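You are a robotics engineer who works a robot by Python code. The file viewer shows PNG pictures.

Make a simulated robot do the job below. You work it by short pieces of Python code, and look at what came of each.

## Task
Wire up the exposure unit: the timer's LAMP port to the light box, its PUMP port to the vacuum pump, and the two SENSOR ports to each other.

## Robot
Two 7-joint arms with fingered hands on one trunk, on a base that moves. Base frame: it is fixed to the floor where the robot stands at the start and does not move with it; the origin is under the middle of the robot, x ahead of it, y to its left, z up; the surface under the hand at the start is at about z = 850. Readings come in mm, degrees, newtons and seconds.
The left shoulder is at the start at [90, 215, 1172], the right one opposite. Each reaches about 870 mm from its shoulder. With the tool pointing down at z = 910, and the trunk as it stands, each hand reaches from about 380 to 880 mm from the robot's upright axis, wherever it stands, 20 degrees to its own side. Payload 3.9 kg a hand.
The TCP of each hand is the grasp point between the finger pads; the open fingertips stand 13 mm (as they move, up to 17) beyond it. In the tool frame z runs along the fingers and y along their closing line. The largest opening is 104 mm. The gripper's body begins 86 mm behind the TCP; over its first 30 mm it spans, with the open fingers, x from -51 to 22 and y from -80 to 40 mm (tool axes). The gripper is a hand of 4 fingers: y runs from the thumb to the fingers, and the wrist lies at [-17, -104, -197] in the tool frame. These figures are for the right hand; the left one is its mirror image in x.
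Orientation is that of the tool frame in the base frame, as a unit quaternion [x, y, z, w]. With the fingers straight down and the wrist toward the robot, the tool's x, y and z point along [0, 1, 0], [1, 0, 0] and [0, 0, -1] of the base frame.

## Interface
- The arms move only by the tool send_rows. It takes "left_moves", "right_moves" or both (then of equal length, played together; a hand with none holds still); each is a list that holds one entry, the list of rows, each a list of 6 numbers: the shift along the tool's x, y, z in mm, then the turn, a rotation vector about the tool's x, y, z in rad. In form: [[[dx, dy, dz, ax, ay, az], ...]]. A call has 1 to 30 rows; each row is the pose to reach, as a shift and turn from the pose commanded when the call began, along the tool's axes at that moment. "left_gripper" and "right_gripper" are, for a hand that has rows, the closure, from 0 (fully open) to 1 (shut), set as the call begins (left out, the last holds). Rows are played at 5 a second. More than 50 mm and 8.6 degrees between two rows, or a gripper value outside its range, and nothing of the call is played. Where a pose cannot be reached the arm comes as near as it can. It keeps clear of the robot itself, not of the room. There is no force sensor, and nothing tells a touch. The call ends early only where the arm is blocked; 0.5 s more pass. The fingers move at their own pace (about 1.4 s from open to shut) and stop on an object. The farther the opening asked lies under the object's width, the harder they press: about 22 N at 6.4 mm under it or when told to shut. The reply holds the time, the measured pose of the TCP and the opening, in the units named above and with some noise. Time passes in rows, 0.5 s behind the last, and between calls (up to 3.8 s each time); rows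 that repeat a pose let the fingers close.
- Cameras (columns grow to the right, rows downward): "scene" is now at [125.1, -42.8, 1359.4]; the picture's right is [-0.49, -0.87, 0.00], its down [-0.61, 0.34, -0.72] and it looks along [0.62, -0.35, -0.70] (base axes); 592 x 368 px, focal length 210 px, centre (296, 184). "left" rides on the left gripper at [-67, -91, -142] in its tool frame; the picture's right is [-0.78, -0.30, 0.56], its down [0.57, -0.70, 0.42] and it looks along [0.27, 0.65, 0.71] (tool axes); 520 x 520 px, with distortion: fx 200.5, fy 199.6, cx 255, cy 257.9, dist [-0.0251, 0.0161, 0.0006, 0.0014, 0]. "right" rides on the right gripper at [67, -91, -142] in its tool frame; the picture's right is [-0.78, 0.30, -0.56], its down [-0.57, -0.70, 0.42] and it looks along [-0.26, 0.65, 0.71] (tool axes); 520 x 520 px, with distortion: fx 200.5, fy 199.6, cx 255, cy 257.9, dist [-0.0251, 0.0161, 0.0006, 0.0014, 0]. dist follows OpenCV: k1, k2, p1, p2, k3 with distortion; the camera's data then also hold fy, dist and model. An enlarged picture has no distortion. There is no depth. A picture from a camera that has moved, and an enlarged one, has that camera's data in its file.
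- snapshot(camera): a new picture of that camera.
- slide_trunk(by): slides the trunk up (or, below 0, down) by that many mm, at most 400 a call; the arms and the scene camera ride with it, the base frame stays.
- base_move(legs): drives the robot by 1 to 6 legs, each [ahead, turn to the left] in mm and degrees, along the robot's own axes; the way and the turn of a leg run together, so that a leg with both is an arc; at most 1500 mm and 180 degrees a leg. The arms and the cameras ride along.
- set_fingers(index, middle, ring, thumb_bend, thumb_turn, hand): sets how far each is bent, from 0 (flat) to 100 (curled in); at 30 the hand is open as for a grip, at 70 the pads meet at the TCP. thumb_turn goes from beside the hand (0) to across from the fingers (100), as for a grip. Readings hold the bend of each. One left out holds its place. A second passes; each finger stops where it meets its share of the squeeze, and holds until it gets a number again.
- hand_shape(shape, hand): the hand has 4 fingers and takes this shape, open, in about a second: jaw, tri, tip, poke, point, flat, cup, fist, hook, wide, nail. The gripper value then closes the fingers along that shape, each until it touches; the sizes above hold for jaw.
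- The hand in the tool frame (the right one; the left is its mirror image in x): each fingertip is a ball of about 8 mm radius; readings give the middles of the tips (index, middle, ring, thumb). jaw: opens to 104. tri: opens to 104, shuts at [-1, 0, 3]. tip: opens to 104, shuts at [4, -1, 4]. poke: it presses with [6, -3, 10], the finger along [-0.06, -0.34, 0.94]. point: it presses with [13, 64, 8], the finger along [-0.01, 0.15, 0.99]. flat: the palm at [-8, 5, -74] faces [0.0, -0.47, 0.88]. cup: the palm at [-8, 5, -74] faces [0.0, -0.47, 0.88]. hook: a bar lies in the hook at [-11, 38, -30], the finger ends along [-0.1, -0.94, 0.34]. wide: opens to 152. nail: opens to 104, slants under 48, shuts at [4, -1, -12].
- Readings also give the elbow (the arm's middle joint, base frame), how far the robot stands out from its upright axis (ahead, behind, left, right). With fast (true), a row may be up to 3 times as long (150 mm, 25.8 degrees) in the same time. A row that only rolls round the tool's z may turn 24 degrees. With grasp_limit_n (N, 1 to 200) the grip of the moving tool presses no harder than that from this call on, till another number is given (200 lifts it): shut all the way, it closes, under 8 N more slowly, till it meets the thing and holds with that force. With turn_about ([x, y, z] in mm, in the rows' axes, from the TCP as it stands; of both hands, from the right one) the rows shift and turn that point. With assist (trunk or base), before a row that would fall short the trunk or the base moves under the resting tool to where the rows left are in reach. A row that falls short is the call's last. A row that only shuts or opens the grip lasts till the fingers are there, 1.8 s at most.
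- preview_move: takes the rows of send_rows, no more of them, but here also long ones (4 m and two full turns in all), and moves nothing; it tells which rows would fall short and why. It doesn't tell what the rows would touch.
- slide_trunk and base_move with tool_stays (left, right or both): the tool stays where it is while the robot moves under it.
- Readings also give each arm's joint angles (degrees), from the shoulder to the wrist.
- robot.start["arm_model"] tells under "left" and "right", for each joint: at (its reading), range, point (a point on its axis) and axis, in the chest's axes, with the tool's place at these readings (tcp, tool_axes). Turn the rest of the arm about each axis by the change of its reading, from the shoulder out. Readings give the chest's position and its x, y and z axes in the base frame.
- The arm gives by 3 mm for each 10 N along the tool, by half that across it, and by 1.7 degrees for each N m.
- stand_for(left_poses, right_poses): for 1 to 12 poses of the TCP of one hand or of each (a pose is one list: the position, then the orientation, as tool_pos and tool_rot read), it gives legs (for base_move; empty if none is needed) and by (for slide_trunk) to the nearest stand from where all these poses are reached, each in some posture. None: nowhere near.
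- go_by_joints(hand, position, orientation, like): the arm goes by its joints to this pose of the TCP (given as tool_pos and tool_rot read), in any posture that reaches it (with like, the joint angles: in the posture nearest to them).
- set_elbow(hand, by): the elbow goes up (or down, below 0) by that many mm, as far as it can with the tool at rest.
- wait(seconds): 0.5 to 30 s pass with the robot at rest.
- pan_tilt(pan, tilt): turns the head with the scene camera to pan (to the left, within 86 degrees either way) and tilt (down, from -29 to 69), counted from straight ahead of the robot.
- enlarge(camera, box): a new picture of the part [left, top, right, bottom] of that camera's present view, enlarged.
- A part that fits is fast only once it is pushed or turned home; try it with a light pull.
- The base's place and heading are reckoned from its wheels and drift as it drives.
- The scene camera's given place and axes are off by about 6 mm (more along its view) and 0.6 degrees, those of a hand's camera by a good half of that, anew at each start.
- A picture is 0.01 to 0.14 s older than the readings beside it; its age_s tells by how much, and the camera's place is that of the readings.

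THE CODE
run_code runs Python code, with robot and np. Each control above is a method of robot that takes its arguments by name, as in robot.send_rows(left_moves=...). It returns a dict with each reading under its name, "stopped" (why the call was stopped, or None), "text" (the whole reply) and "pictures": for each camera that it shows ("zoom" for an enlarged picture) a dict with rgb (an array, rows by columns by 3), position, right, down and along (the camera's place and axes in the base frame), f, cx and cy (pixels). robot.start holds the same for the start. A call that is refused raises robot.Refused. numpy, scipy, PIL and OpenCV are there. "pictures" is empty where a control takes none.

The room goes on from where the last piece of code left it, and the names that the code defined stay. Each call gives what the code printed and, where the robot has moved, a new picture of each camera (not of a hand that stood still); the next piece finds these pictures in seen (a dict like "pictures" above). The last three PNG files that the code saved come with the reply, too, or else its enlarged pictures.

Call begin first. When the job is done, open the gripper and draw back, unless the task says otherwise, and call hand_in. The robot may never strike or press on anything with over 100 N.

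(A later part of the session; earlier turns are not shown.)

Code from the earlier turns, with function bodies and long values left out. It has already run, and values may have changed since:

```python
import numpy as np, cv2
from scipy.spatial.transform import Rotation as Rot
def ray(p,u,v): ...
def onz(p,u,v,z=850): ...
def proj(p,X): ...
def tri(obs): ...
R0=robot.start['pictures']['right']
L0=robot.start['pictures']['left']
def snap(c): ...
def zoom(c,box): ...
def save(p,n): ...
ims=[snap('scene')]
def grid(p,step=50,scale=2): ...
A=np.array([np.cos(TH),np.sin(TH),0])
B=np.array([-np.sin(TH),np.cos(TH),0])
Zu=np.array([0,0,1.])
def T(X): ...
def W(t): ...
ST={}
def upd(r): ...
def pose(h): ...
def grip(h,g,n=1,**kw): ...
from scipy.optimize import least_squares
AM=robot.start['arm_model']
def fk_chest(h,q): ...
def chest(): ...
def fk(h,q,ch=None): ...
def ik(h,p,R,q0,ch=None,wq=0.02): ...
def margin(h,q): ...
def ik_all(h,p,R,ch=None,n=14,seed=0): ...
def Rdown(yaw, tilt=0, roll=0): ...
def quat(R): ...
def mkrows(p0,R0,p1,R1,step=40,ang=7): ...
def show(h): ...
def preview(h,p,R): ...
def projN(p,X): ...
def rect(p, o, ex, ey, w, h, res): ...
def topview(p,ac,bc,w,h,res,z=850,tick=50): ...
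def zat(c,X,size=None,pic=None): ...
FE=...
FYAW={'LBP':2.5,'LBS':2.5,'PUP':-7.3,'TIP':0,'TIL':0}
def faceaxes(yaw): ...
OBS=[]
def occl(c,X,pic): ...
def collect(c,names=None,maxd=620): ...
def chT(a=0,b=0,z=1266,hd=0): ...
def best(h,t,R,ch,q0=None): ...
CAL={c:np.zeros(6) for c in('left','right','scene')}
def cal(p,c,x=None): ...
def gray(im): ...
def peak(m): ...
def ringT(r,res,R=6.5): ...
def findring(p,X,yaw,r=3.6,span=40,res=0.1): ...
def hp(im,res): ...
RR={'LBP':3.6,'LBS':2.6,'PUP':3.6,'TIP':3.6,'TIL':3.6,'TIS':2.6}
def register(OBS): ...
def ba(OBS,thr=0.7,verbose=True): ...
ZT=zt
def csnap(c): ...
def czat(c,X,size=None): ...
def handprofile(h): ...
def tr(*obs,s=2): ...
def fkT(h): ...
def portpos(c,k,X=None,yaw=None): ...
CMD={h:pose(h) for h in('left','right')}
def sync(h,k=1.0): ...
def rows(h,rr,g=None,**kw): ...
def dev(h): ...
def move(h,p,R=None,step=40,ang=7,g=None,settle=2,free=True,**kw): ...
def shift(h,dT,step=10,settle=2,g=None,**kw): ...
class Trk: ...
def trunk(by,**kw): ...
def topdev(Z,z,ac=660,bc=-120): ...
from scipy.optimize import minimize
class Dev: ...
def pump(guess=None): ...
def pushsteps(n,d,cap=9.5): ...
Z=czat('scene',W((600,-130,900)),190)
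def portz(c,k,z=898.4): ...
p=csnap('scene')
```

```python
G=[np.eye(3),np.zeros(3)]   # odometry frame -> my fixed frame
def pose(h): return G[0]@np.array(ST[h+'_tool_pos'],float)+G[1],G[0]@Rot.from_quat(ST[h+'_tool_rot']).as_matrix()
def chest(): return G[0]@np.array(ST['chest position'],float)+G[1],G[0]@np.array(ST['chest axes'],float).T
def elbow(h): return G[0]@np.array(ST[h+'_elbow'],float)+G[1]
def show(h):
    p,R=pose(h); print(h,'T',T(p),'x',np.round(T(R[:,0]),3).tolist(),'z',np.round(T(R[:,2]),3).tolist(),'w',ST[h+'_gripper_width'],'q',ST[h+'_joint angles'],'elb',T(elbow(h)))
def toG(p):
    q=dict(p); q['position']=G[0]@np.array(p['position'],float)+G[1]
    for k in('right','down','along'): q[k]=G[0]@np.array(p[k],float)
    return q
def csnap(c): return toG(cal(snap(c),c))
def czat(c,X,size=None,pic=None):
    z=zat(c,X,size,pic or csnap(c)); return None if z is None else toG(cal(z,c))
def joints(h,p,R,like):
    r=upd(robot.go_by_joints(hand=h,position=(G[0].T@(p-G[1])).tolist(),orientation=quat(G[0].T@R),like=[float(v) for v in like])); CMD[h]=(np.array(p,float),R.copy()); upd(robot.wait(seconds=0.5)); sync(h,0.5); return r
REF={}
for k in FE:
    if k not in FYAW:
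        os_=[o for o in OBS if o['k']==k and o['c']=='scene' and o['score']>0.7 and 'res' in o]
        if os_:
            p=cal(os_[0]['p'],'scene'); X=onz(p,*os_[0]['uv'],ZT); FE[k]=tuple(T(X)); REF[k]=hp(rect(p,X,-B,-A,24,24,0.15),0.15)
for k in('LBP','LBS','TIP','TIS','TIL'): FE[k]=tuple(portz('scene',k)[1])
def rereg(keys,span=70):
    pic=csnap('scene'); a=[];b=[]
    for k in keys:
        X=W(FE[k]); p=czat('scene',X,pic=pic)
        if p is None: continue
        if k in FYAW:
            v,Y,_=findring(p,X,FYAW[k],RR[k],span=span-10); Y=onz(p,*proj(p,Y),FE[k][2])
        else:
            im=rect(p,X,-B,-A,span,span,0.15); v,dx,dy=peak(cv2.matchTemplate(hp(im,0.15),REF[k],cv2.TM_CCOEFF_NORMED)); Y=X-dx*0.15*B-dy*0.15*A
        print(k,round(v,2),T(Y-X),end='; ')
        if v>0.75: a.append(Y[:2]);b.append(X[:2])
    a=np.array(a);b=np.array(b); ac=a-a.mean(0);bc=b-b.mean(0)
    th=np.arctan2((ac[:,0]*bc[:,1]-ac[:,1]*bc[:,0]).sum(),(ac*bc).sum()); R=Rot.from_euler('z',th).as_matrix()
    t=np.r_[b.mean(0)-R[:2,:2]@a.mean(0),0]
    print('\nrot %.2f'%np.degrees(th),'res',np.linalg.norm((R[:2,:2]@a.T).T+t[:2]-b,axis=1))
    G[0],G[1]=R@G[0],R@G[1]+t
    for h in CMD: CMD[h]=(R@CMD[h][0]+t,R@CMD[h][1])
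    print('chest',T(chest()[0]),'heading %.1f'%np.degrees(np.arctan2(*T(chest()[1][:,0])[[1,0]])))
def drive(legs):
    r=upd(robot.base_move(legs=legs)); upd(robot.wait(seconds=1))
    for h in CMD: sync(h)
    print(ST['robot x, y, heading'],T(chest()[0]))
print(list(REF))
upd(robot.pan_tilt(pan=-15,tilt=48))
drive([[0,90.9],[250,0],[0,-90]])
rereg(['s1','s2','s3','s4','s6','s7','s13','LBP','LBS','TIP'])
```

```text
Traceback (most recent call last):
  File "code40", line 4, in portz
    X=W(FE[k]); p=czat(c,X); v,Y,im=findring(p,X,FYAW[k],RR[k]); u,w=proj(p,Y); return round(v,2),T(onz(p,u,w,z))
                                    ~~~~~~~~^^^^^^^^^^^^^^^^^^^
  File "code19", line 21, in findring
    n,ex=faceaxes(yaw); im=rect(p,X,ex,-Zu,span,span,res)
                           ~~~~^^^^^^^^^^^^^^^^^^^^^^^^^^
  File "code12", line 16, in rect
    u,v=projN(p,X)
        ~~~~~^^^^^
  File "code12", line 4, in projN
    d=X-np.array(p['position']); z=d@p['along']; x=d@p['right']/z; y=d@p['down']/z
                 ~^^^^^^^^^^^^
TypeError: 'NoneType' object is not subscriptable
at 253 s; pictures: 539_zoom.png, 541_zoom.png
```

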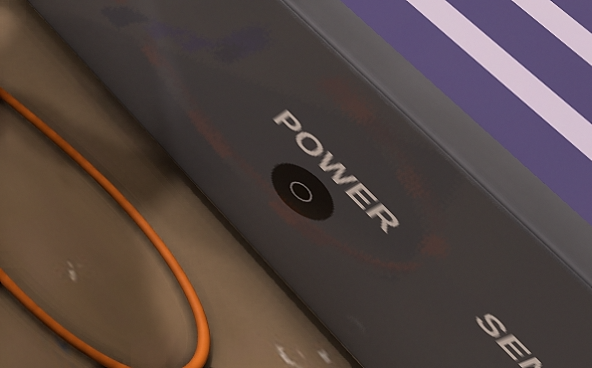

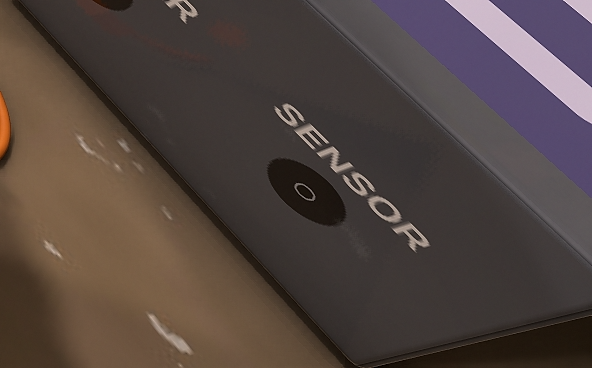

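```python
print(FE['LBP'],FE['LBS'])
upd(robot.pan_tilt(pan=-5,tilt=48))
for k in('LBP','LBS','TIP','TIS','TIL'): FE[k]=tuple(portz('scene',k)[1]); print(k,np.round(FE[k],1))
def rereg(keys,span=70):
    pic=csnap('scene'); a=[];b=[]
    for k in keys:
        X=W(FE[k]); p=czat('scene',X,pic=pic)
        if p is None or (k not in FYAW and k not in REF): continue
        if k in FYAW:
            v,Y,_=findring(p,X,FYAW[k],RR[k],span=span-10); Y=onz(p,*proj(p,Y),FE[k][2])
        else:
            im=rect(p,X,-B,-A,span,span,0.15); v,dx,dy=peak(cv2.matchTemplate(hp(im,0.15),REF[k],cv2.TM_CCOEFF_NORMED)); Y=X-dx*0.15*B-dy*0.15*A
        print(k,round(v,2),T(Y-X),end='; ')
        if v>0.75: a.append(Y[:2]);b.append(X[:2])
    a=np.array(a);b=np.array(b); ac=a-a.mean(0);bc=b-b.mean(0)
    th=np.arctan2((ac[:,0]*bc[:,1]-ac[:,1]*bc[:,0]).sum(),(ac*bc).sum()); R=Rot.from_euler('z',th).as_matrix()
    t=np.r_[b.mean(0)-R[:2,:2]@a.mean(0),0]
    print('\nrot %.2f'%np.degrees(th),'res',np.linalg.norm((R[:2,:2]@a.T).T+t[:2]-b,axis=1))
    G[0],G[1]=R@G[0],R@G[1]+t
    for h in CMD: CMD[h]=(R@CMD[h][0]+t,R@CMD[h][1])
    print('chest',T(chest()[0]),'heading %.1f'%np.degrees(np.arctan2(*T(chest()[1][:,0])[[1,0]])))
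def drive(legs):
    r=upd(robot.base_move(legs=legs)); upd(robot.wait(seconds=1))
    for h in CMD: sync(h)
    print(ST['robot x, y, heading'],T(chest()[0]))
print(list(REF))
upd(robot.pan_tilt(pan=-15,tilt=48))
drive([[0,90.9],[250,0],[0,-90]])
rereg(['s1','s2','s3','s4','s6','s7','s13','LBP','LBS','TIP'])
save(np.zeros((8,8,3),np.uint8),'a.png')
```

```text
(np.float64(589.2457862663921), np.float64(144.3349662655375), np.float64(898.4)) (np.float64(592.1702356717291), np.float64(64.20678565351328), np.float64(898.4))
LBP [589.1 146.7 898.4]
LBS [592.   66.7 898.4]
TIP [649.1 -64.  898.4]
TIS [ 661.5 -119.7  898.4]
TIL [ 686.1 -230.1  898.4]
['s1', 's2', 's3', 's4', 's6', 's7', 's8', 's9', 's10', 's12', 's13']
[103.7, 235.1, -22.8] [   2.3  256.3 1200.9]
s1 1.0 [2.2 6.2 0. ]; s2 0.93 [1.7 5.6 0. ]; s3 0.99 [2.1 5.5 0. ]; s4 0.63 [0.6 5.8 0. ]; s6 0.97 [1.1 6.  0. ]; s7 0.99 [1.7 6.  0. ]; s13 0.98 [2.  6.4 0. ]; LBP 0.95 [1.7 6.7 0. ]; LBS 0.9 [2.  6.6 0. ]; TIP 0.92 [2.5 6.9 0. ]; 
rot -0.28 res [0.1 0.  0.1 0.1 0.1 0.1 0.2 0.1 0.2]
chest [   1.1  252.7 1200.9] heading -0.6
at 267 s; pictures: scene, right, left, a.png
```

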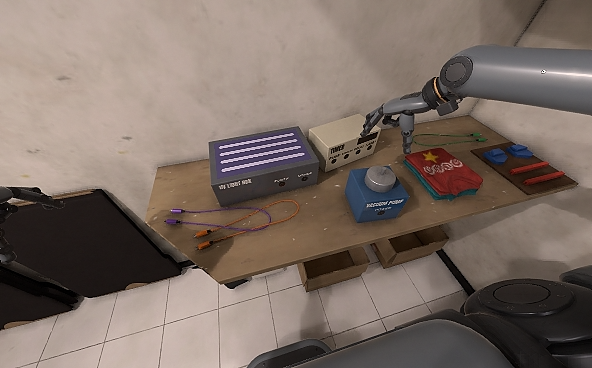

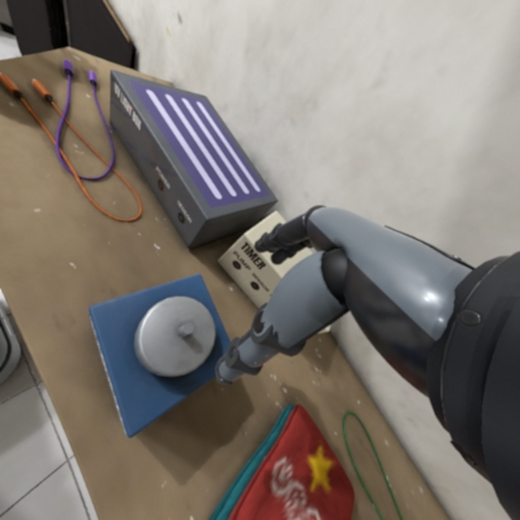

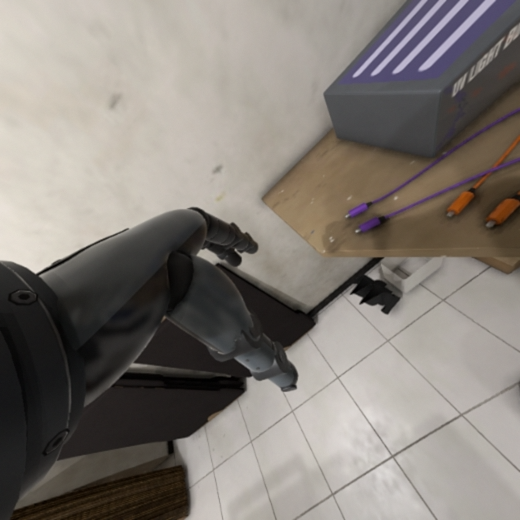

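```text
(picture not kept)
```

```python
upd(robot.pan_tilt(pan=10,tilt=52))
Z=czat('scene',W((500,250,851)),100); save(topview(Z,500,250,260,150,0.25,852,20),'a.png')
LB_,WB,LR=30.0,13.0,10.0
PIN={'purple':(5.5,9.0),'orange':(5.5,9.0),'green':(3.5,13.0)}
def basis(u,up=Zu):
    e2=up-u*(up@u); e2/=np.linalg.norm(e2); return np.cross(e2,u),e2
def plugpts(S,u,col,roll=0,up=Zu):
    e1,e2=basis(u,up); an=np.radians(22.5+45*np.arange(8)+roll); r=WB/2/np.cos(np.pi/8)
    oc=r*(np.cos(an)[:,None]*e1+np.sin(an)[:,None]*e2); an=np.linspace(0,2*np.pi,24,endpoint=False); ci=np.cos(an)[:,None]*e1+np.sin(an)[:,None]*e2
    d,l=PIN[col]
    return dict(body=np.vstack([S+oc,S+oc-u*LB_]),pin=np.vstack([S+ci*d/2,S+ci*d/2+u*(l-1.2),S+ci*(d/2-1)+u*l]),rel=np.vstack([S-u*LB_+ci*4.3,S-u*(LB_+LR)+ci*3]))
def colmask(im,col):
    hsv=cv2.cvtColor(im,cv2.COLOR_RGB2HSV).astype(np.float32); h,s,v=hsv[...,0],hsv[...,1],hsv[...,2]; f=im.astype(np.float32)+8; r,g,b=f[...,0],f[...,1],f[...,2]
    if col=='purple': m=((np.minimum(r*1.3,b)-g)/(r+g+b)*3-0.12)/0.25
    elif col=='orange': m=((r-b)/(r+g+b)*3-0.75)/0.35
    else: m=((g-np.maximum(r,b))/(r+g+b)*3-0.08)/0.25
    return np.clip(m,0,1)
def hull(p,P):
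    u,v=projN(p,P); return cv2.convexHull(np.c_[u,v].astype(np.float32))[:,0]
def overlay(p,S,u,col,roll=0,up=Zu,scale=2,extra=(),crop=None):
    im=cv2.resize(p['rgb'],None,fx=scale,fy=scale,interpolation=cv2.INTER_CUBIC).copy()
    for k,P in plugpts(S,u,col,roll,up).items():
        cv2.polylines(im,[np.round((hull(p,P)*scale-0.5)*16).astype(np.int32)],True,(0,255,255),1,cv2.LINE_AA,4)
    for X in extra:
        c=proj(p,X)*scale-0.5; cv2.drawMarker(im,(int(round(c[0])),int(round(c[1]))),(255,0,0),cv2.MARKER_CROSS,14,1)
    if crop:
        c=proj(p,S)*scale; h=int(crop*p['f']/((S-p['position'])@p['along'])*scale); im=cv2.getRectSubPix(im,(2*h,2*h),(float(c[0]),float(c[1]))); im=cv2.resize(im,(600,600),interpolation=cv2.INTER_CUBIC)
    return im
def rendermask(p,P,ss=3):
    h,w=p['rgb'].shape[:2]; m=np.zeros((h,w),np.uint8)
    cv2.fillConvexPoly(m,np.round((hull(p,P)-0.5)*16).astype(np.int32),255,cv2.LINE_AA,4); return m/255.
def hd(deg,el=0): 
    return W((np.cos(np.radians(deg))*np.cos(np.radians(el)),np.sin(np.radians(deg))*np.cos(np.radians(el)),np.sin(np.radians(el))))
def fitflat(pics,col,a,b,head,zc=None):
    zc=ZT+WB/2 if zc is None else zc
    ms=[cv2.morphologyEx(colmask(p['rgb'],col),cv2.MORPH_OPEN,np.ones((3,3))) for p in pics]; x=np.array([a,b,head],float)
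    for k in (3,1,0.3):
        sg=[k*p['f']/np.linalg.norm(W((a,b,zc))-p['position']) for p in pics]; mb=[cv2.GaussianBlur(m,(0,0),s) for m,s in zip(ms,sg)]
        def f(x):
            P=plugpts(W((x[0],x[1],zc)),hd(x[2]),col)['body']; return -sum((rendermask(p,P)*(m-0.45)).sum()/s**2 for p,m,s in zip(pics,mb,sg))
        x=minimize(f,x,method='Nelder-Mead',options=dict(initial_simplex=x+np.vstack([np.zeros(3),np.diag([k,k,3*k])]),xatol=0.03,fatol=0.05)).x
    return x
PL={}; tiles=[]
for n,col,g in [('P1','purple',(608,508,73)),('P2','purple',(570,521,73)),('O1','orange',(496,428,99)),('O2','orange',(455,421,99))]:
    p=czat('scene',W((g[0],g[1]-10,856))); PL[n]=fitflat([p],col,*g); print(n,PL[n])
    tiles.append(overlay(p,W((PL[n][0],PL[n][1],ZT+6.5)),hd(PL[n][2]),col,crop=45))
save(np.vstack([np.hstack(tiles[:2]),np.hstack(tiles[2:])]),'b.png')
```

```text
P1 [609.1 505.4  71.5]
P2 [571.5 517.3  70.1]
O1 [495.5 427.2 100.6]
O2 [455.8 420.6 100.6]
at 268 s; pictures: scene, a.png, b.png
```

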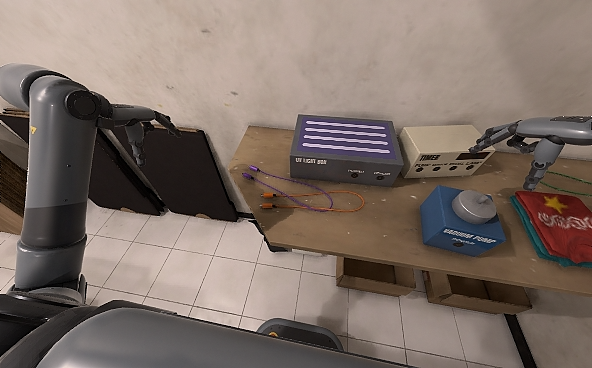

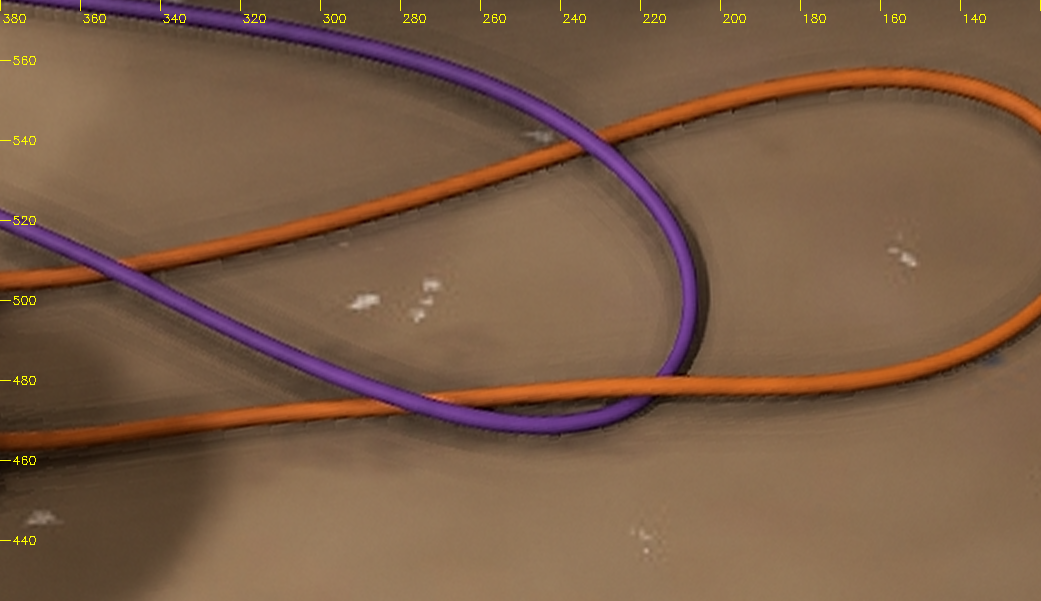

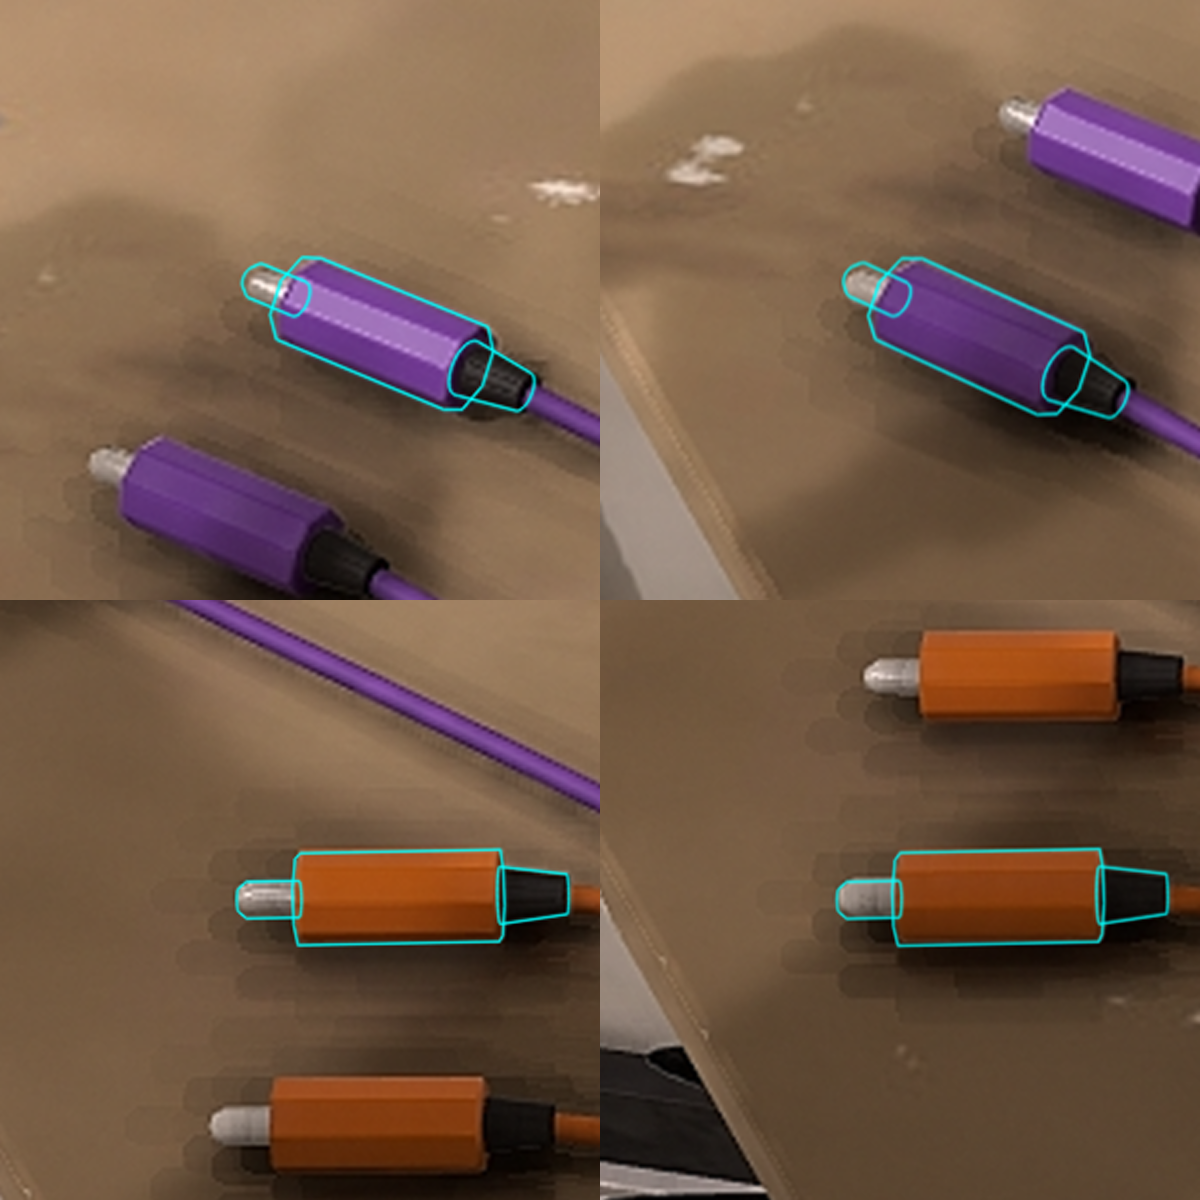

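```python
def bestq(h,p,R,starts=([20,50,-10,100,50,-70,20],[50,60,-60,80,80,-80,90],[70,10,-90,80,50,-70,110])):
    rg=np.array(AM[h]['range']);mid=rg.mean(1);half=(rg[:,1]-rg[:,0])/2; res=[]
    for q0 in starts:
        q0=np.array(q0,float)
        def f(q):
            pp,RR_,_=fk(h,q); return np.r_[pp-p,Rot.from_matrix(RR_@R.T).as_rotvec()*300,((q-mid)/half)**4]
        s=least_squares(f,q0,bounds=(rg[:,0],rg[:,1]),max_nfev=50); res.append((np.linalg.norm(s.fun[:6]),margin(h,s.x),s.x))
    res.sort(key=lambda r:(r[0]>1,-r[1] if r[0]<=1 else r[0])); return res[0]
XF=19.5; TILT=5
def pickpose(x,z,xf=XF,tilt=TILT):
    return W((x[0],x[1],z))-hd(x[2])*xf,Rdown(x[2]-90,tilt)
p,R=pickpose(PL['P2'],930)
move('right',W((520,100,1090)),Rdown(10),g=0.76); show('right')
print(preview('right',W((540,380,1030)),Rdown(-10)))
move('right',W((540,380,1030)),Rdown(-10)); show('right')
print(bestq('right',*pickpose(PL['P2'],862)))
print(preview('right',*pickpose(PL['P2'],862)))
```

```text
right T [ 520.9   98.4 1089.1] x [-0.172, 0.985, -0.004] z [0.003, -0.004, -1.0] w 22.8 q [50.4, 73.9, -37.4, 135.8, 61.7, -81.6, 59.5] elb [ 231.9 -218.8 1186.8]
every row is in reach
right fingertips at the last pose, as now bent (base frame): [[668.0, 145.0, 1028.0], [657.0, 128.0, 1028.0], [624.0, 126.0, 1086.0], [629.0, 159.0, 1029.0]]
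right T [ 537.9  380.4 1027.3] x [0.173, 0.985, 0.001] z [-0.006, 0.002, -1.0] w 23.1 q [77.4, 16.9, -67.9, 98.4, 41.9, -102.8, 96.9] elb [ 373.5   40.6 1157.3]
(np.float64(0.0081085171860154), 10.055859828446113, array([ 85.8, -12.9, -96.1,  51.5,  53.4, -74.7, 115.2]))
every row is in reach
right fingertips at the last pose, as now bent (base frame): [[739.0, 238.0, 862.0], [726.0, 223.0, 861.0], [689.0, 224.0, 917.0], [703.0, 259.0, 862.0]]
at 273 s; pictures: scene, right
```

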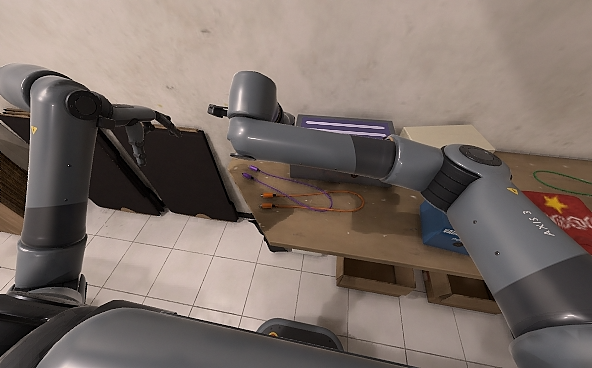

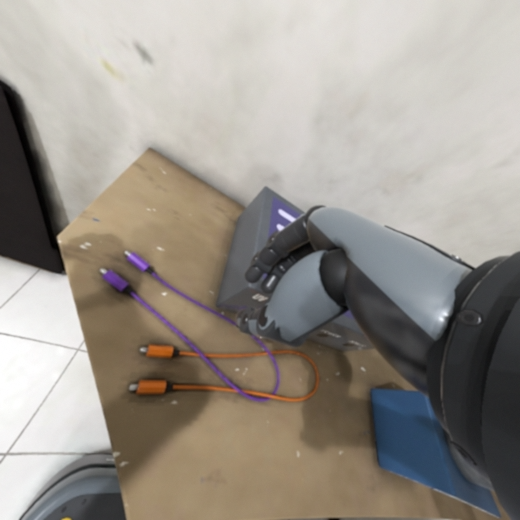

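```python
move('left',W((560,800,960)),Rdown(0)); show('left')
p,R=pickpose(PL['P2'],960); move('right',p,R,step=30); show('right')
p,R=pickpose(PL['P2'],885); move('right',p,R,step=20); show('right'); print(ST['right_fingertips'])
def toolplug(col,x,h='right'):
    pc=czat(h,W((x[0],x[1],ZT+6.5))-hd(x[2])*8); y=fitflat([pc],col,*x); p,R=pose(h); S=W((y[0],y[1],ZT+6.5))
    print('seen',y,'in tool',R.T@(S-p),np.round(R.T@hd(y[2]),3).tolist()); return y,pc
y,pc=toolplug('purple',PL['P2'])
save(overlay(pc,W((y[0],y[1],ZT+6.5)),hd(y[2]),'purple'),'a.png')
```

```text
left T [556.5 799.1 959.7] x [-0.002, 1.0, 0.003] z [-0.001, 0.003, -1.0] w 100.8 q [11.2, 46.9, 20.2, 94.0, 48.7, -81.4, -7.2] elb [ 152.4  689.8 1020.8]
right T [564.6 496.2 961. ] x [0.339, 0.937, 0.09] z [0.035, 0.083, -0.996] w 23.1 q [88.5, -6.3, -80.8, 62.3, 48.4, -87.7, 110.2] elb [ 344.3  168.1 1174.3]
right T [564.  498.6 887.7] x [0.339, 0.937, 0.09] z [0.035, 0.083, -0.996] w 23.1 q [90.0, -9.5, -95.5, 57.3, 56.4, -76.6, 116.6] elb [ 335.2  181.3 1167. ]
[[9.1, 20.0, 4.4], [-10.5, 20.9, 4.3], [-30.7, -6.8, -54.7], [1.0, -20.8, 2.1]]
seen [569.1 518.5  74.2] in tool [17.5 -2.1 33.9] [0.993, -0.072, 0.089]
at 279 s; pictures: scene, right, left, a.png
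```

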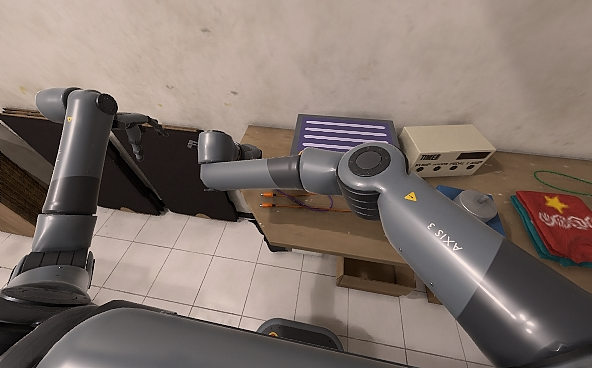

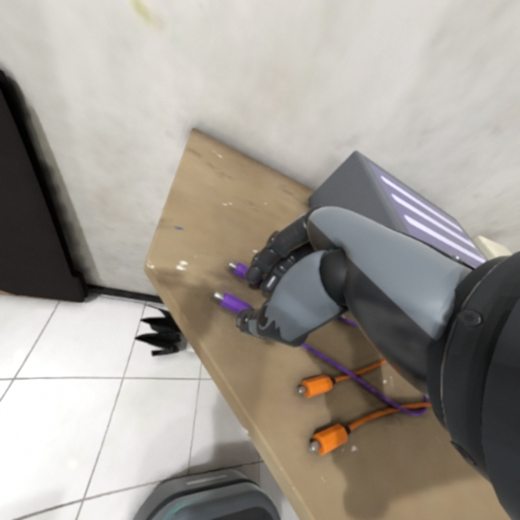

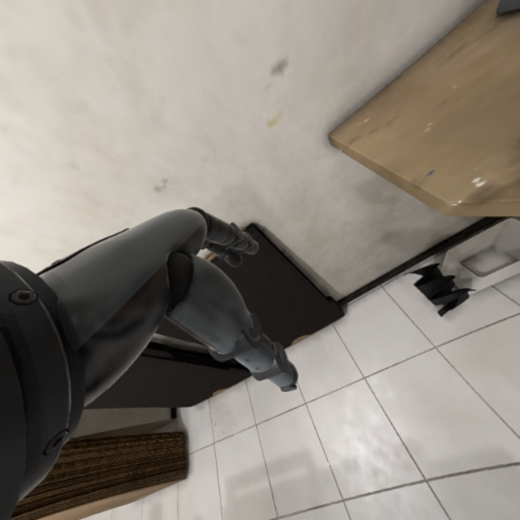

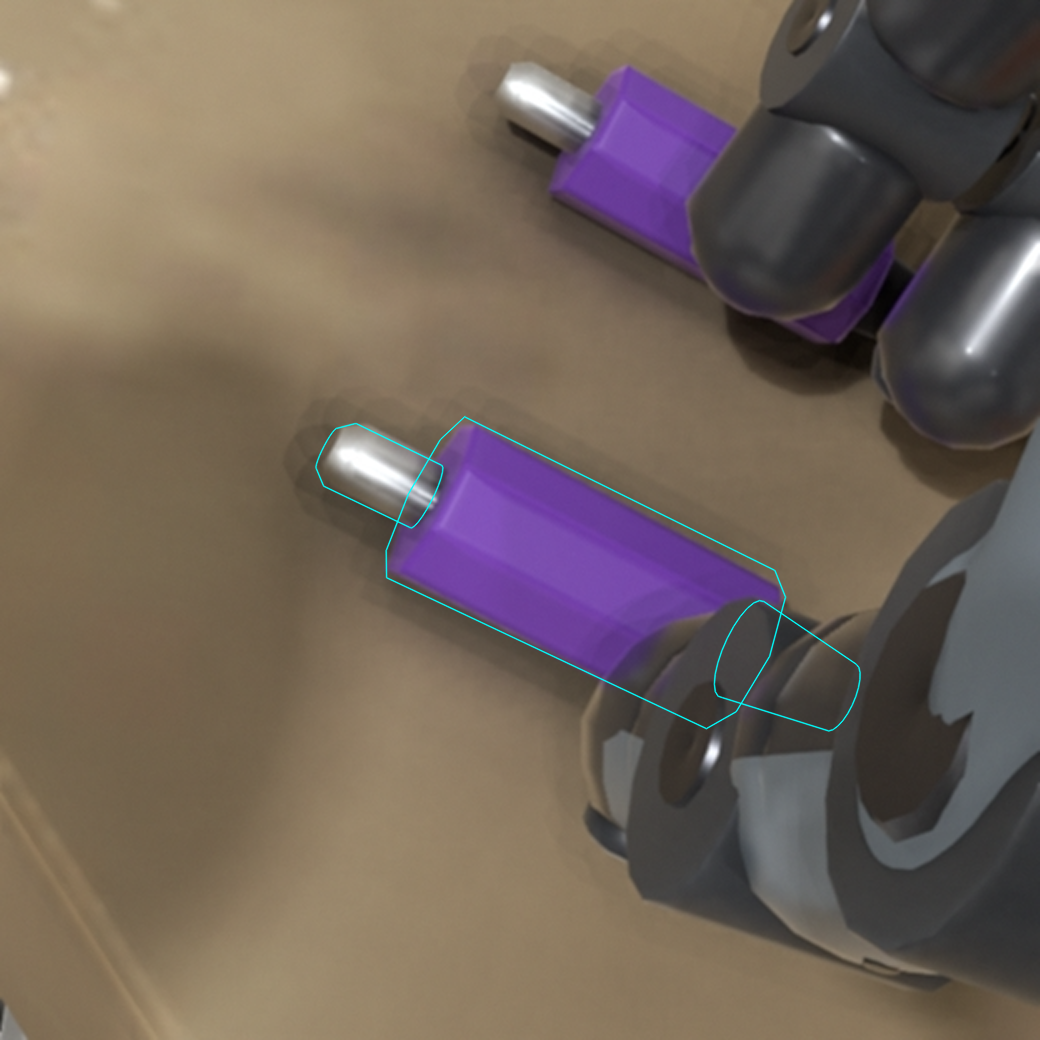

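```python
def camframe(p): 
    Rc=np.array([p['right'],p['down'],p['along']],float).T; U,_,Vt=np.linalg.svd(Rc); return np.array(p['position'],float),U@Vt
X0=W((590,560,ZT)); tk=None
for i in range(6):
    shift('right',(0,0,0.6 if i<3 else -0.6),settle=3)
    pc=toG(snap('right')); c,Rc=camframe(pc); p,R=pose('right'); pm,Rm=CMD['right']
    if tk is None: tk=Trk('right',(592,562,ZT),-B,-A,24)
    print('cam in read tool',R.T@(c-p),'cam in cmd tool',np.round(Rm.T@(c-pm),2).tolist(),'dev',dev('right')[0],'speck',np.round(tk()[0],2).tolist(),ST['chest position'])
```

```text
cam in read tool [  67.2  -90.3 -141.5] cam in cmd tool [66.59, -91.53, -142.51] dev [-0.9 -0.2  1.2] speck [-0.0, 0.0] [101.4, 235.5, 1199.0]
cam in read tool [  69.1  -90.9 -142.3] cam in cmd tool [67.63, -90.49, -141.92] dev [ 0.4 -1.5 -0.3] speck [0.18000000715255737, -0.4300000071525574] [101.5, 235.5, 1199.0]
cam in read tool [  67.3  -90.8 -141.8] cam in cmd tool [67.66, -91.27, -142.72] dev [0.2 0.5 1.2] speck [0.18000000715255737, -1.2200000286102295] [101.4, 235.5, 1199.0]
cam in read tool [  66.6  -90.9 -142. ] cam in cmd tool [67.76, -91.05, -143.11] dev [0.6 0.9 1.4] speck [0.7099999785423279, -1.0099999904632568] [101.5, 235.5, 1199.0]
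cam in read tool [  66.9  -91.  -142.1] cam in cmd tool [67.83, -91.19, -143.81] dev [0.6 0.9 2. ] speck [0.6399999856948853, -0.9700000286102295] [101.4, 235.5, 1199.0]
cam in read tool [  68.1  -91.6 -142.8] cam in cmd tool [67.87, -91.47, -142.6] dev [ 0.6 -0.2 -0. ] speck [0.9100000262260437, -0.5199999809265137] [101.4, 235.5, 1199.0]
at 284 s; pictures: scene, 609_zoom.png, 613_zoom.png, 617_zoom.png
```

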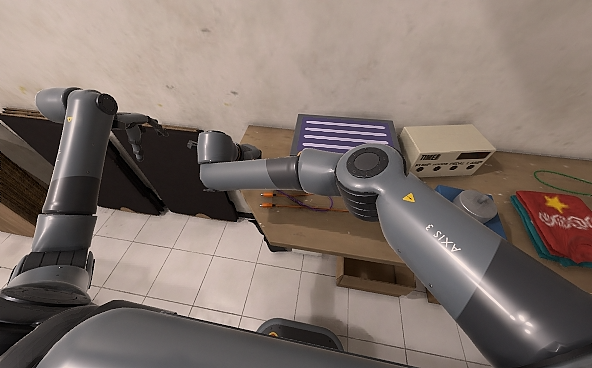

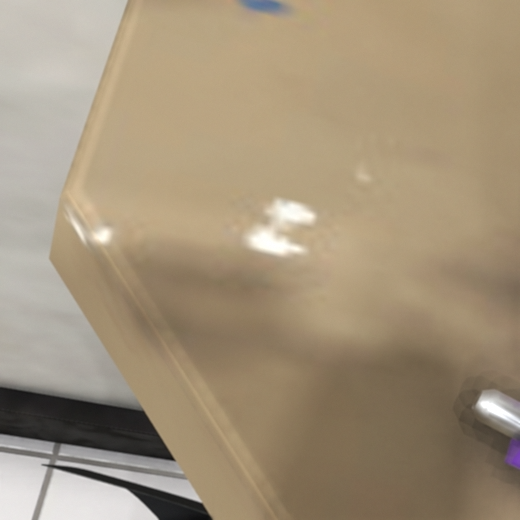

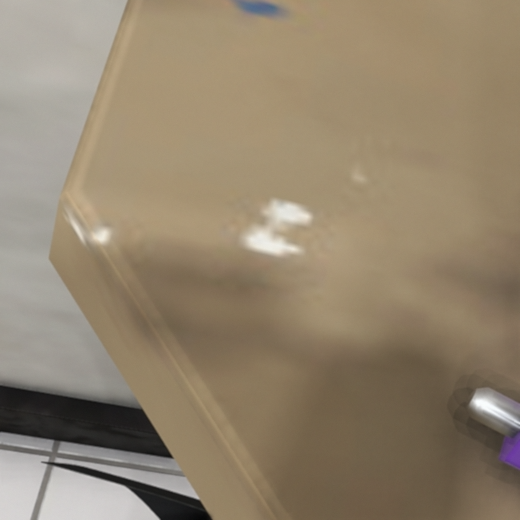

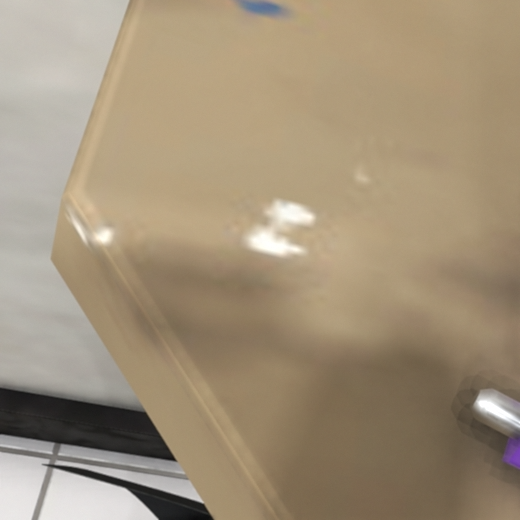

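```python
from scipy.ndimage import map_coordinates
def samp(im,P): return np.stack([map_coordinates(im[...,c],[P[...,1]-0.5,P[...,0]-0.5],order=1,mode='nearest') for c in range(3)],-1)
def edges(p,S,u,col,roll,up,rng,parts=('body','pin'),back=None):
    # measured edge points along the model outline: (part, corner a, corner b, t, normal, pixel)
    pts=plugpts(S,u,col,roll,up); im=p['rgb'].astype(np.float32); k=p['f']/((S-p['position'])@p['along']); out=[]
    cm=colmask(p['rgb'],col); H={n:hull(p,P) for n,P in pts.items()}; h,w=cm.shape
    for n in parts:
        uv=np.c_[projN(p,pts[n])]; idx=cv2.convexHull(uv.astype(np.float32),returnPoints=False)[:,0]; c=uv[idx].mean(0)
        for i,j in zip(idx,np.roll(idx,-1)):
            e=uv[j]-uv[i]; L=np.linalg.norm(e)
            if L<0.25*k: continue
            nn=np.array([e[1],-e[0]])/L; nn*=np.sign(nn@(uv[i]-c)); m=max(1,int(L/(0.5*k)))
            for t in (np.arange(m)+0.5)/m:
                q=uv[i]+t*e
                if not(3<q[0]<w-3 and 3<q[1]<h-3): continue
                if back is not None and ((pts[n][i]*(1-t)+pts[n][j]*t)-S)@u<-back: continue
                if any(cv2.pointPolygonTest(H[o],(float(q[0]),float(q[1])),True)>-0.7*k for o in H if o!=n): continue
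                r=max(rng*k,2.5); s=np.linspace(-r,r,41); pr=samp(im,q+s[:,None]*nn)
                ci,co=pr[:6].mean(0),pr[-6:].mean(0)
                if n=='body':
                    if colmask(np.clip(ci,0,255).astype(np.uint8)[None,None],col)[0,0]<0.6 or colmask(np.clip(co,0,255).astype(np.uint8)[None,None],col)[0,0]>0.45: continue
                    ch=lambda v:v-v.mean(-1,keepdims=True)*np.array(co/co.mean())   # blind to shading of the background
                    d=ch(ci); tt=ch(pr)@d/(d@d+1e-6)
                    if np.linalg.norm(d)<10: continue
                    g=-np.gradient(tt)
                else:
                    g=np.linalg.norm(np.gradient(pr,axis=0),axis=1)
                    if g.max()*40/(2*r)<5: continue
                g=np.convolve(np.maximum(g,0),np.ones(3)/3,'same'); b=int(np.argmax(g))
                if b<3 or b>37: continue
                wv=np.maximum(g-0.5*g[b],0)*(abs(s-s[b])<2.2); so=(wv*s).sum()/wv.sum()
                out.append((n,i,j,t,nn,q+so*nn))
    return out,k
def fitplug(pics,col,S,u,roll=0,up=Zu,prior=(3,3,3,5,5,15),rngs=(2.0,1.2,0.7,0.6),parts=('body','pin'),back=None,size=False,verbose=True):
    global WB,LB_
    e1,e2=basis(u,up); x=np.zeros(8); W0,L0=WB,LB_; pr=np.r_[prior,(2 if size else 1e-3),(2 if size else 1e-3)]
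    def st(x):
        global WB,LB_
        WB,LB_=W0+x[6],L0+x[7]; v=u+np.radians(x[3])*e1+np.radians(x[4])*e2; return S+x[0]*u+x[1]*e1+x[2]*e2,v/np.linalg.norm(v),roll+x[5]
    for rg in rngs:
        s_,u_,r_=st(x); E=[edges(p,s_,u_,col,r_,up,rg,parts if rg<1.5 else('body',),back) for p in pics]
        def f(x):
            s_,u_,r_=st(x); P=plugpts(s_,u_,col,r_,up); r=[]
            for p,(es,k) in zip(pics,E):
                uv={n:np.c_[projN(p,P[n])] for n in parts}
                r.extend([((uv[n][i]*(1-t)+uv[n][j]*t)-q)@nn/k/(0.15 if n=='body' else 0.25) for n,i,j,t,nn,q in es])
            return np.r_[r,x/pr*2]
        s=least_squares(f,x,loss='cauchy',x_scale=pr); x=s.x
    s_,u_,r_=st(x); res=s.fun[:-8]
    if verbose: print(' fit n',[len(e[0]) for e in E],'med %.2f'%(np.median(abs(res))*0.15 if len(res) else -1),('size %.2f %.2f'%(WB,LB_) if size else ''))
    WB,LB_=W0,L0
    return s_,u_,r_
tiles=[]
for n,col in [('O1','orange'),('O2','orange')]:
    S=W((PL[n][0],PL[n][1],ZT+6.3)); p=czat('scene',S)
    p2=czat('right',S)
    for pp in (p,p2):
        if pp is None: continue
        s_,u_,r_=fitplug([pp],col,S,hd(PL[n][2]),prior=(3,3,0.05,5,0.1,0.1),size=True); print(n,T(s_),T(u_))
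move('right',pickpose(PL['P2'],864)[0],step=5); show('right')
S=W((PL['P2'][0],PL['P2'][1],ZT+6.3)); pc=czat('right',S-hd(70)*5)
s_,u_,r_=fitplug([pc],'purple',S,hd(PL['P2'][2]),prior=(3,3,3,5,0.1,0.1),back=14); p,R=pose('right'); print(T(s_),R.T@(s_-p),np.round(R.T@u_,3).tolist())
save(overlay(pc,s_,u_,'purple',r_),'a.png')
```

```text
fit n [164] med 0.05 size 12.52 29.46
O1 [496.4 427.  855.3] [-0.2  1.   0. ]
 fit n [103] med 0.03 size 13.04 29.94
O1 [494.2 426.6 855.3] [-0.2  1.  -0. ]
 fit n [167] med 0.03 size 12.28 29.70
O2 [456.5 420.3 855.3] [-0.2  1.  -0. ]
 fit n [103] med 0.04 size 12.11 31.35
O2 [454.  419.8 855.3] [-0.2  1.  -0. ]
right T [563.7 500.1 864.9] x [0.341, 0.936, 0.087] z [0.039, 0.079, -0.996] w 23.1 q [87.6, -12.1, -97.3, 53.3, 55.2, -74.7, 116.5] elb [ 328.3  189.2 1156.2]
 fit n [41] med 0.10 
[570.4 516.6 854.5] [16.9  0.5 12. ] [0.995, 0.053, 0.088]
at 286 s; pictures: scene, right, a.png
```

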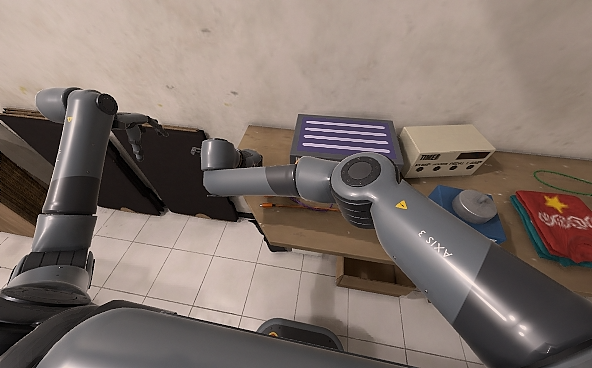

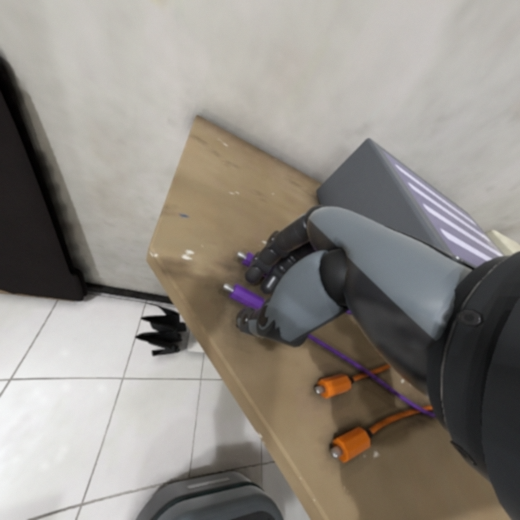

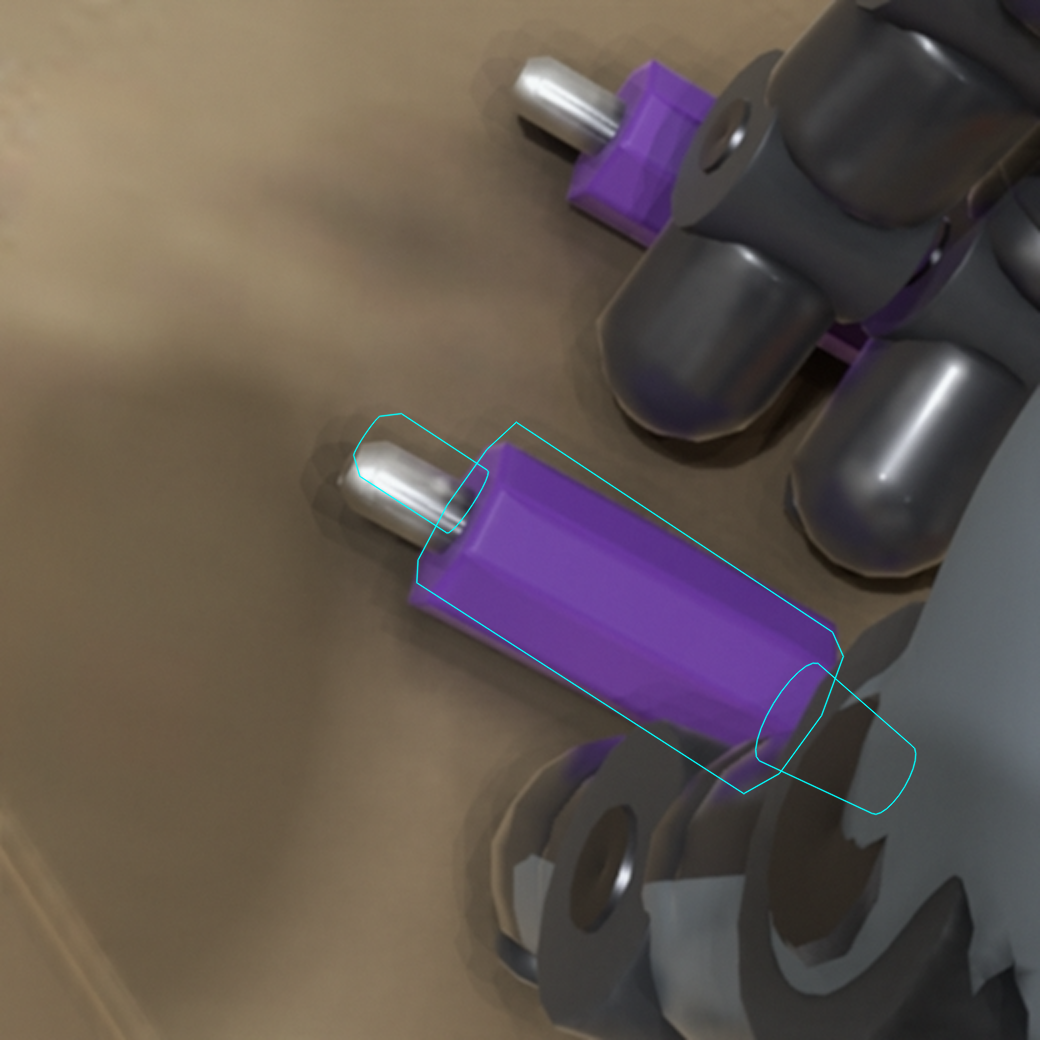

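```python
WB=12.4
def coarse(p,col,S,u,roll=0,up=Zu,rng=6,front=18):
    # slide the front part of the body over the colour mask, in the picture plane
    k=p['f']/((S-p['position'])@p['along']); m=colmask(p['rgb'],col)
    P=plugpts(S,u,col,roll,up)['body'].copy(); P[8:]=P[:8]-u*front; inside=rendermask(p,P).astype(np.float32)
    full=rendermask(p,plugpts(S,u,col,roll,up)['body']).astype(np.float32); n=int(3*k)|1
    ring=cv2.dilate(inside,np.ones((2*n+1,2*n+1)))-full; t=inside-np.clip(ring,0,1)*0.9
    r=int(rng*k); mp=cv2.copyMakeBorder(m.astype(np.float32),r,r,r,r,cv2.BORDER_CONSTANT,value=0)
    c=cv2.matchTemplate(mp,t.astype(np.float32),cv2.TM_CCORR); _,v,_,(x,y)=cv2.minMaxLoc(c)
    return S+((x-r)*p['right']+(y-r)*p['down'])/k
def intool(col,S,u,h='right',prior=(3,3,3,5,5,10),back=22,roll=0,up=Zu,name='a.png'):
    pc=czat(h,S-u*3); S1=coarse(pc,col,S,u,roll,up)
    s_,u_,r_=fitplug([pc],col,S1,u,roll,up,prior=prior,back=back)
    c,Rc=camframe(pc); Rt=Rc@CAMR[h].T; pt=c-Rt@CAMP[h]
    St,ut=Rt.T@(s_-pt),Rt.T@u_; print('plug in tool',St,np.round(ut,3).tolist(),'xf %.1f'%(St@ut),'roll %.0f'%r_)
    if name: save(overlay(pc,s_,u_,col,r_,up),name)
    return St,ut,r_,pc
CAMR={};CAMP={}
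for h,sx in(('right',1),('left',-1)):
    Rs=[]
    for o in [R0 if h=='right' else L0]:
        c,Rc=camframe(o); Rt=Rot.from_quat([np.sqrt(.5),np.sqrt(.5),0,0]).as_matrix(); Rn=Rt.T@Rc
    CAMR[h]=Rn@Rot.from_rotvec(CAL[h][3:]/1000).as_matrix(); CAMP[h]=np.array([67.*sx,-91,-142])+Rn@CAL[h][:3]
    c,Rc=camframe(csnap(h)); p,R=pose(h); print(h,CAMP[h],R.T@(c-p),np.degrees(Rot.from_matrix((R.T@Rc)@CAMR[h].T).as_rotvec()))
St,ut,r_,pc=intool('purple',S,hd(PL['P2'][2]),prior=(3,3,0.3,5,0.1,0.1))
```

```text
right [  66.7  -90.7 -138.8] [  65.4  -90.3 -139.6] [0.1 0.  0. ]
left [ -64.1  -86.6 -140.2] [ -64.8  -86.2 -140.4] [-0.  -0.1  0.2]
 fit n [124] med 0.06 
plug in tool [17.5  0.  14.8] [0.995, -0.048, 0.087] xf 18.7 roll -0
at 286 s; pictures: a.png
```

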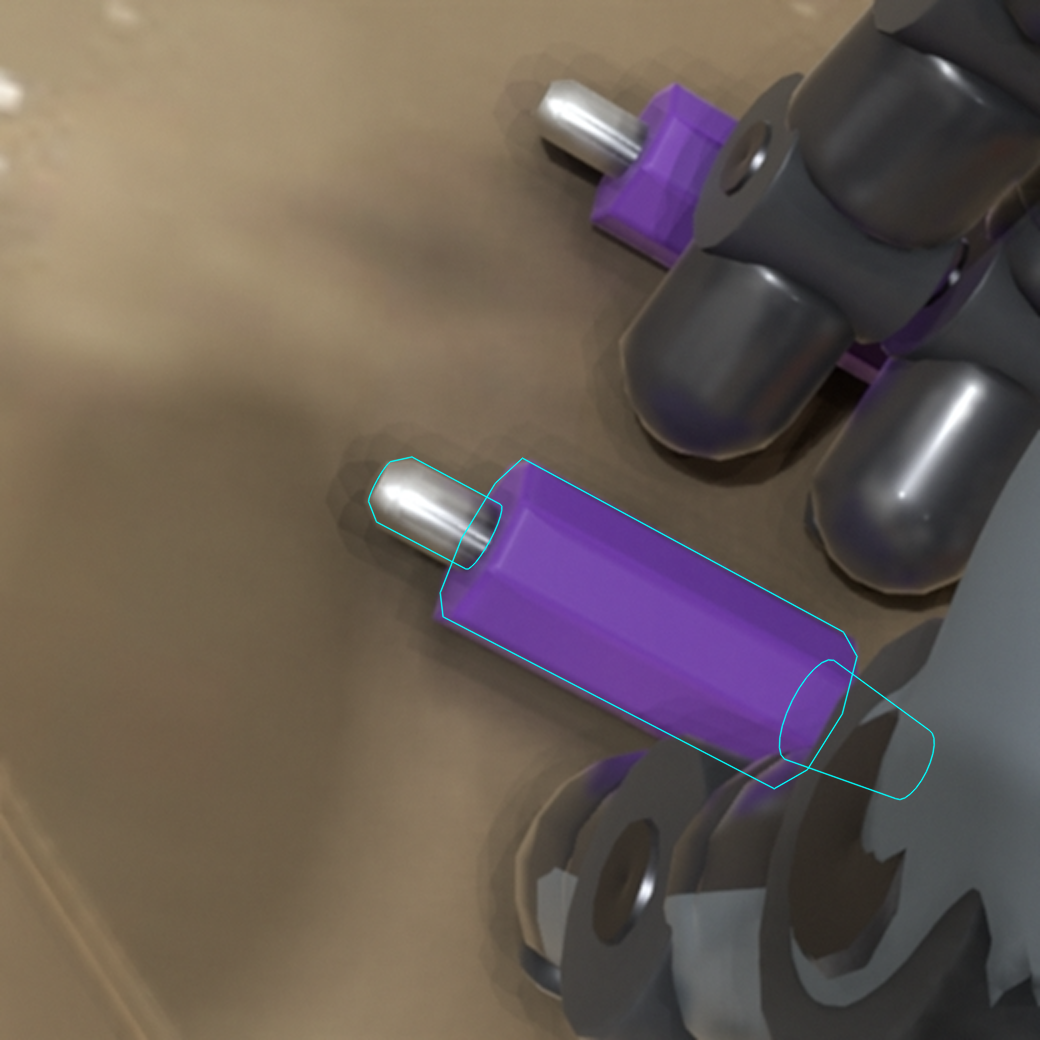

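```python
WB=12.9
def tshift(h,d,**kw): return move(h,CMD[h][0]+CMD[h][1]@np.array(d,float),None,free=False,**kw)
tshift('right',(-0.3,-1.8,0),step=2,settle=1)
shift('right',(0,0,-3.2),step=1.5); print(T(CMD['right'][0]),dev('right'),ST['right_fingertips'])
grip('right',1.0,n=6); print(dev('right'),ST['right_fingertips'],ST['right_gripper_width'])
def inhand(col,h='right',name='a.png',g=None):
    global HELD
    St,ut,r_=g or HELD[:3]; c,Rc=camframe(csnap(h)); Rt=Rc@CAMR[h].T; pt=c-Rt@CAMP[h]
    St,ut,r_,pc=intool(col,pt+Rt@St,Rt@ut,h,roll=r_,up=-Rt[:,2],back=16,name=name,prior=(3,3,1.5,5,3,8)); HELD=(St,ut,r_,col); return pc
HELD=(np.array([18.,0,8.5]),np.array([0.996,0,0.087]),0,'purple')
pc=inhand('purple',name='a.png')
shift('right',(0,0,20),step=5); print(ST['right_fingertips'],ST['right_gripper_width'])
pc=inhand('purple',name='b.png')
```

```text
[562.7 499.6 861. ] (array([ 1.9, -0.7,  2.2]), array([-0.1, -0.2,  0. ])) [[9.1, 20.0, 4.4], [-11.0, 19.7, 2.1], [-30.7, -6.8, -54.7], [0.1, -22.3, 1.9]]
(array([ 2.3, -1.1,  1.7]), array([ 0.1, -0.2, -0.2])) [[7.7, 11.4, 3.5], [-10.9, 11.9, 3.4], [-30.1, -5.4, -62.9], [0.1, -12.0, 2.2]] 8.7
 fit n [99] med 0.02 
plug in tool [19.4 -2.  10. ] [0.993, -0.087, 0.074] xf 20.2 roll -10
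[[7.7, 11.4, 3.5], [-10.9, 11.9, 3.4], [-29.6, -3.8, -64.8], [-0.1, -13.4, 2.5]] 7.5
 fit n [97] med 0.04 
plug in tool [19.5 -2.6 10.3] [0.994, -0.098, 0.051] xf 20.1 roll -10
at 292 s; pictures: scene, right, a.png, b.png
```

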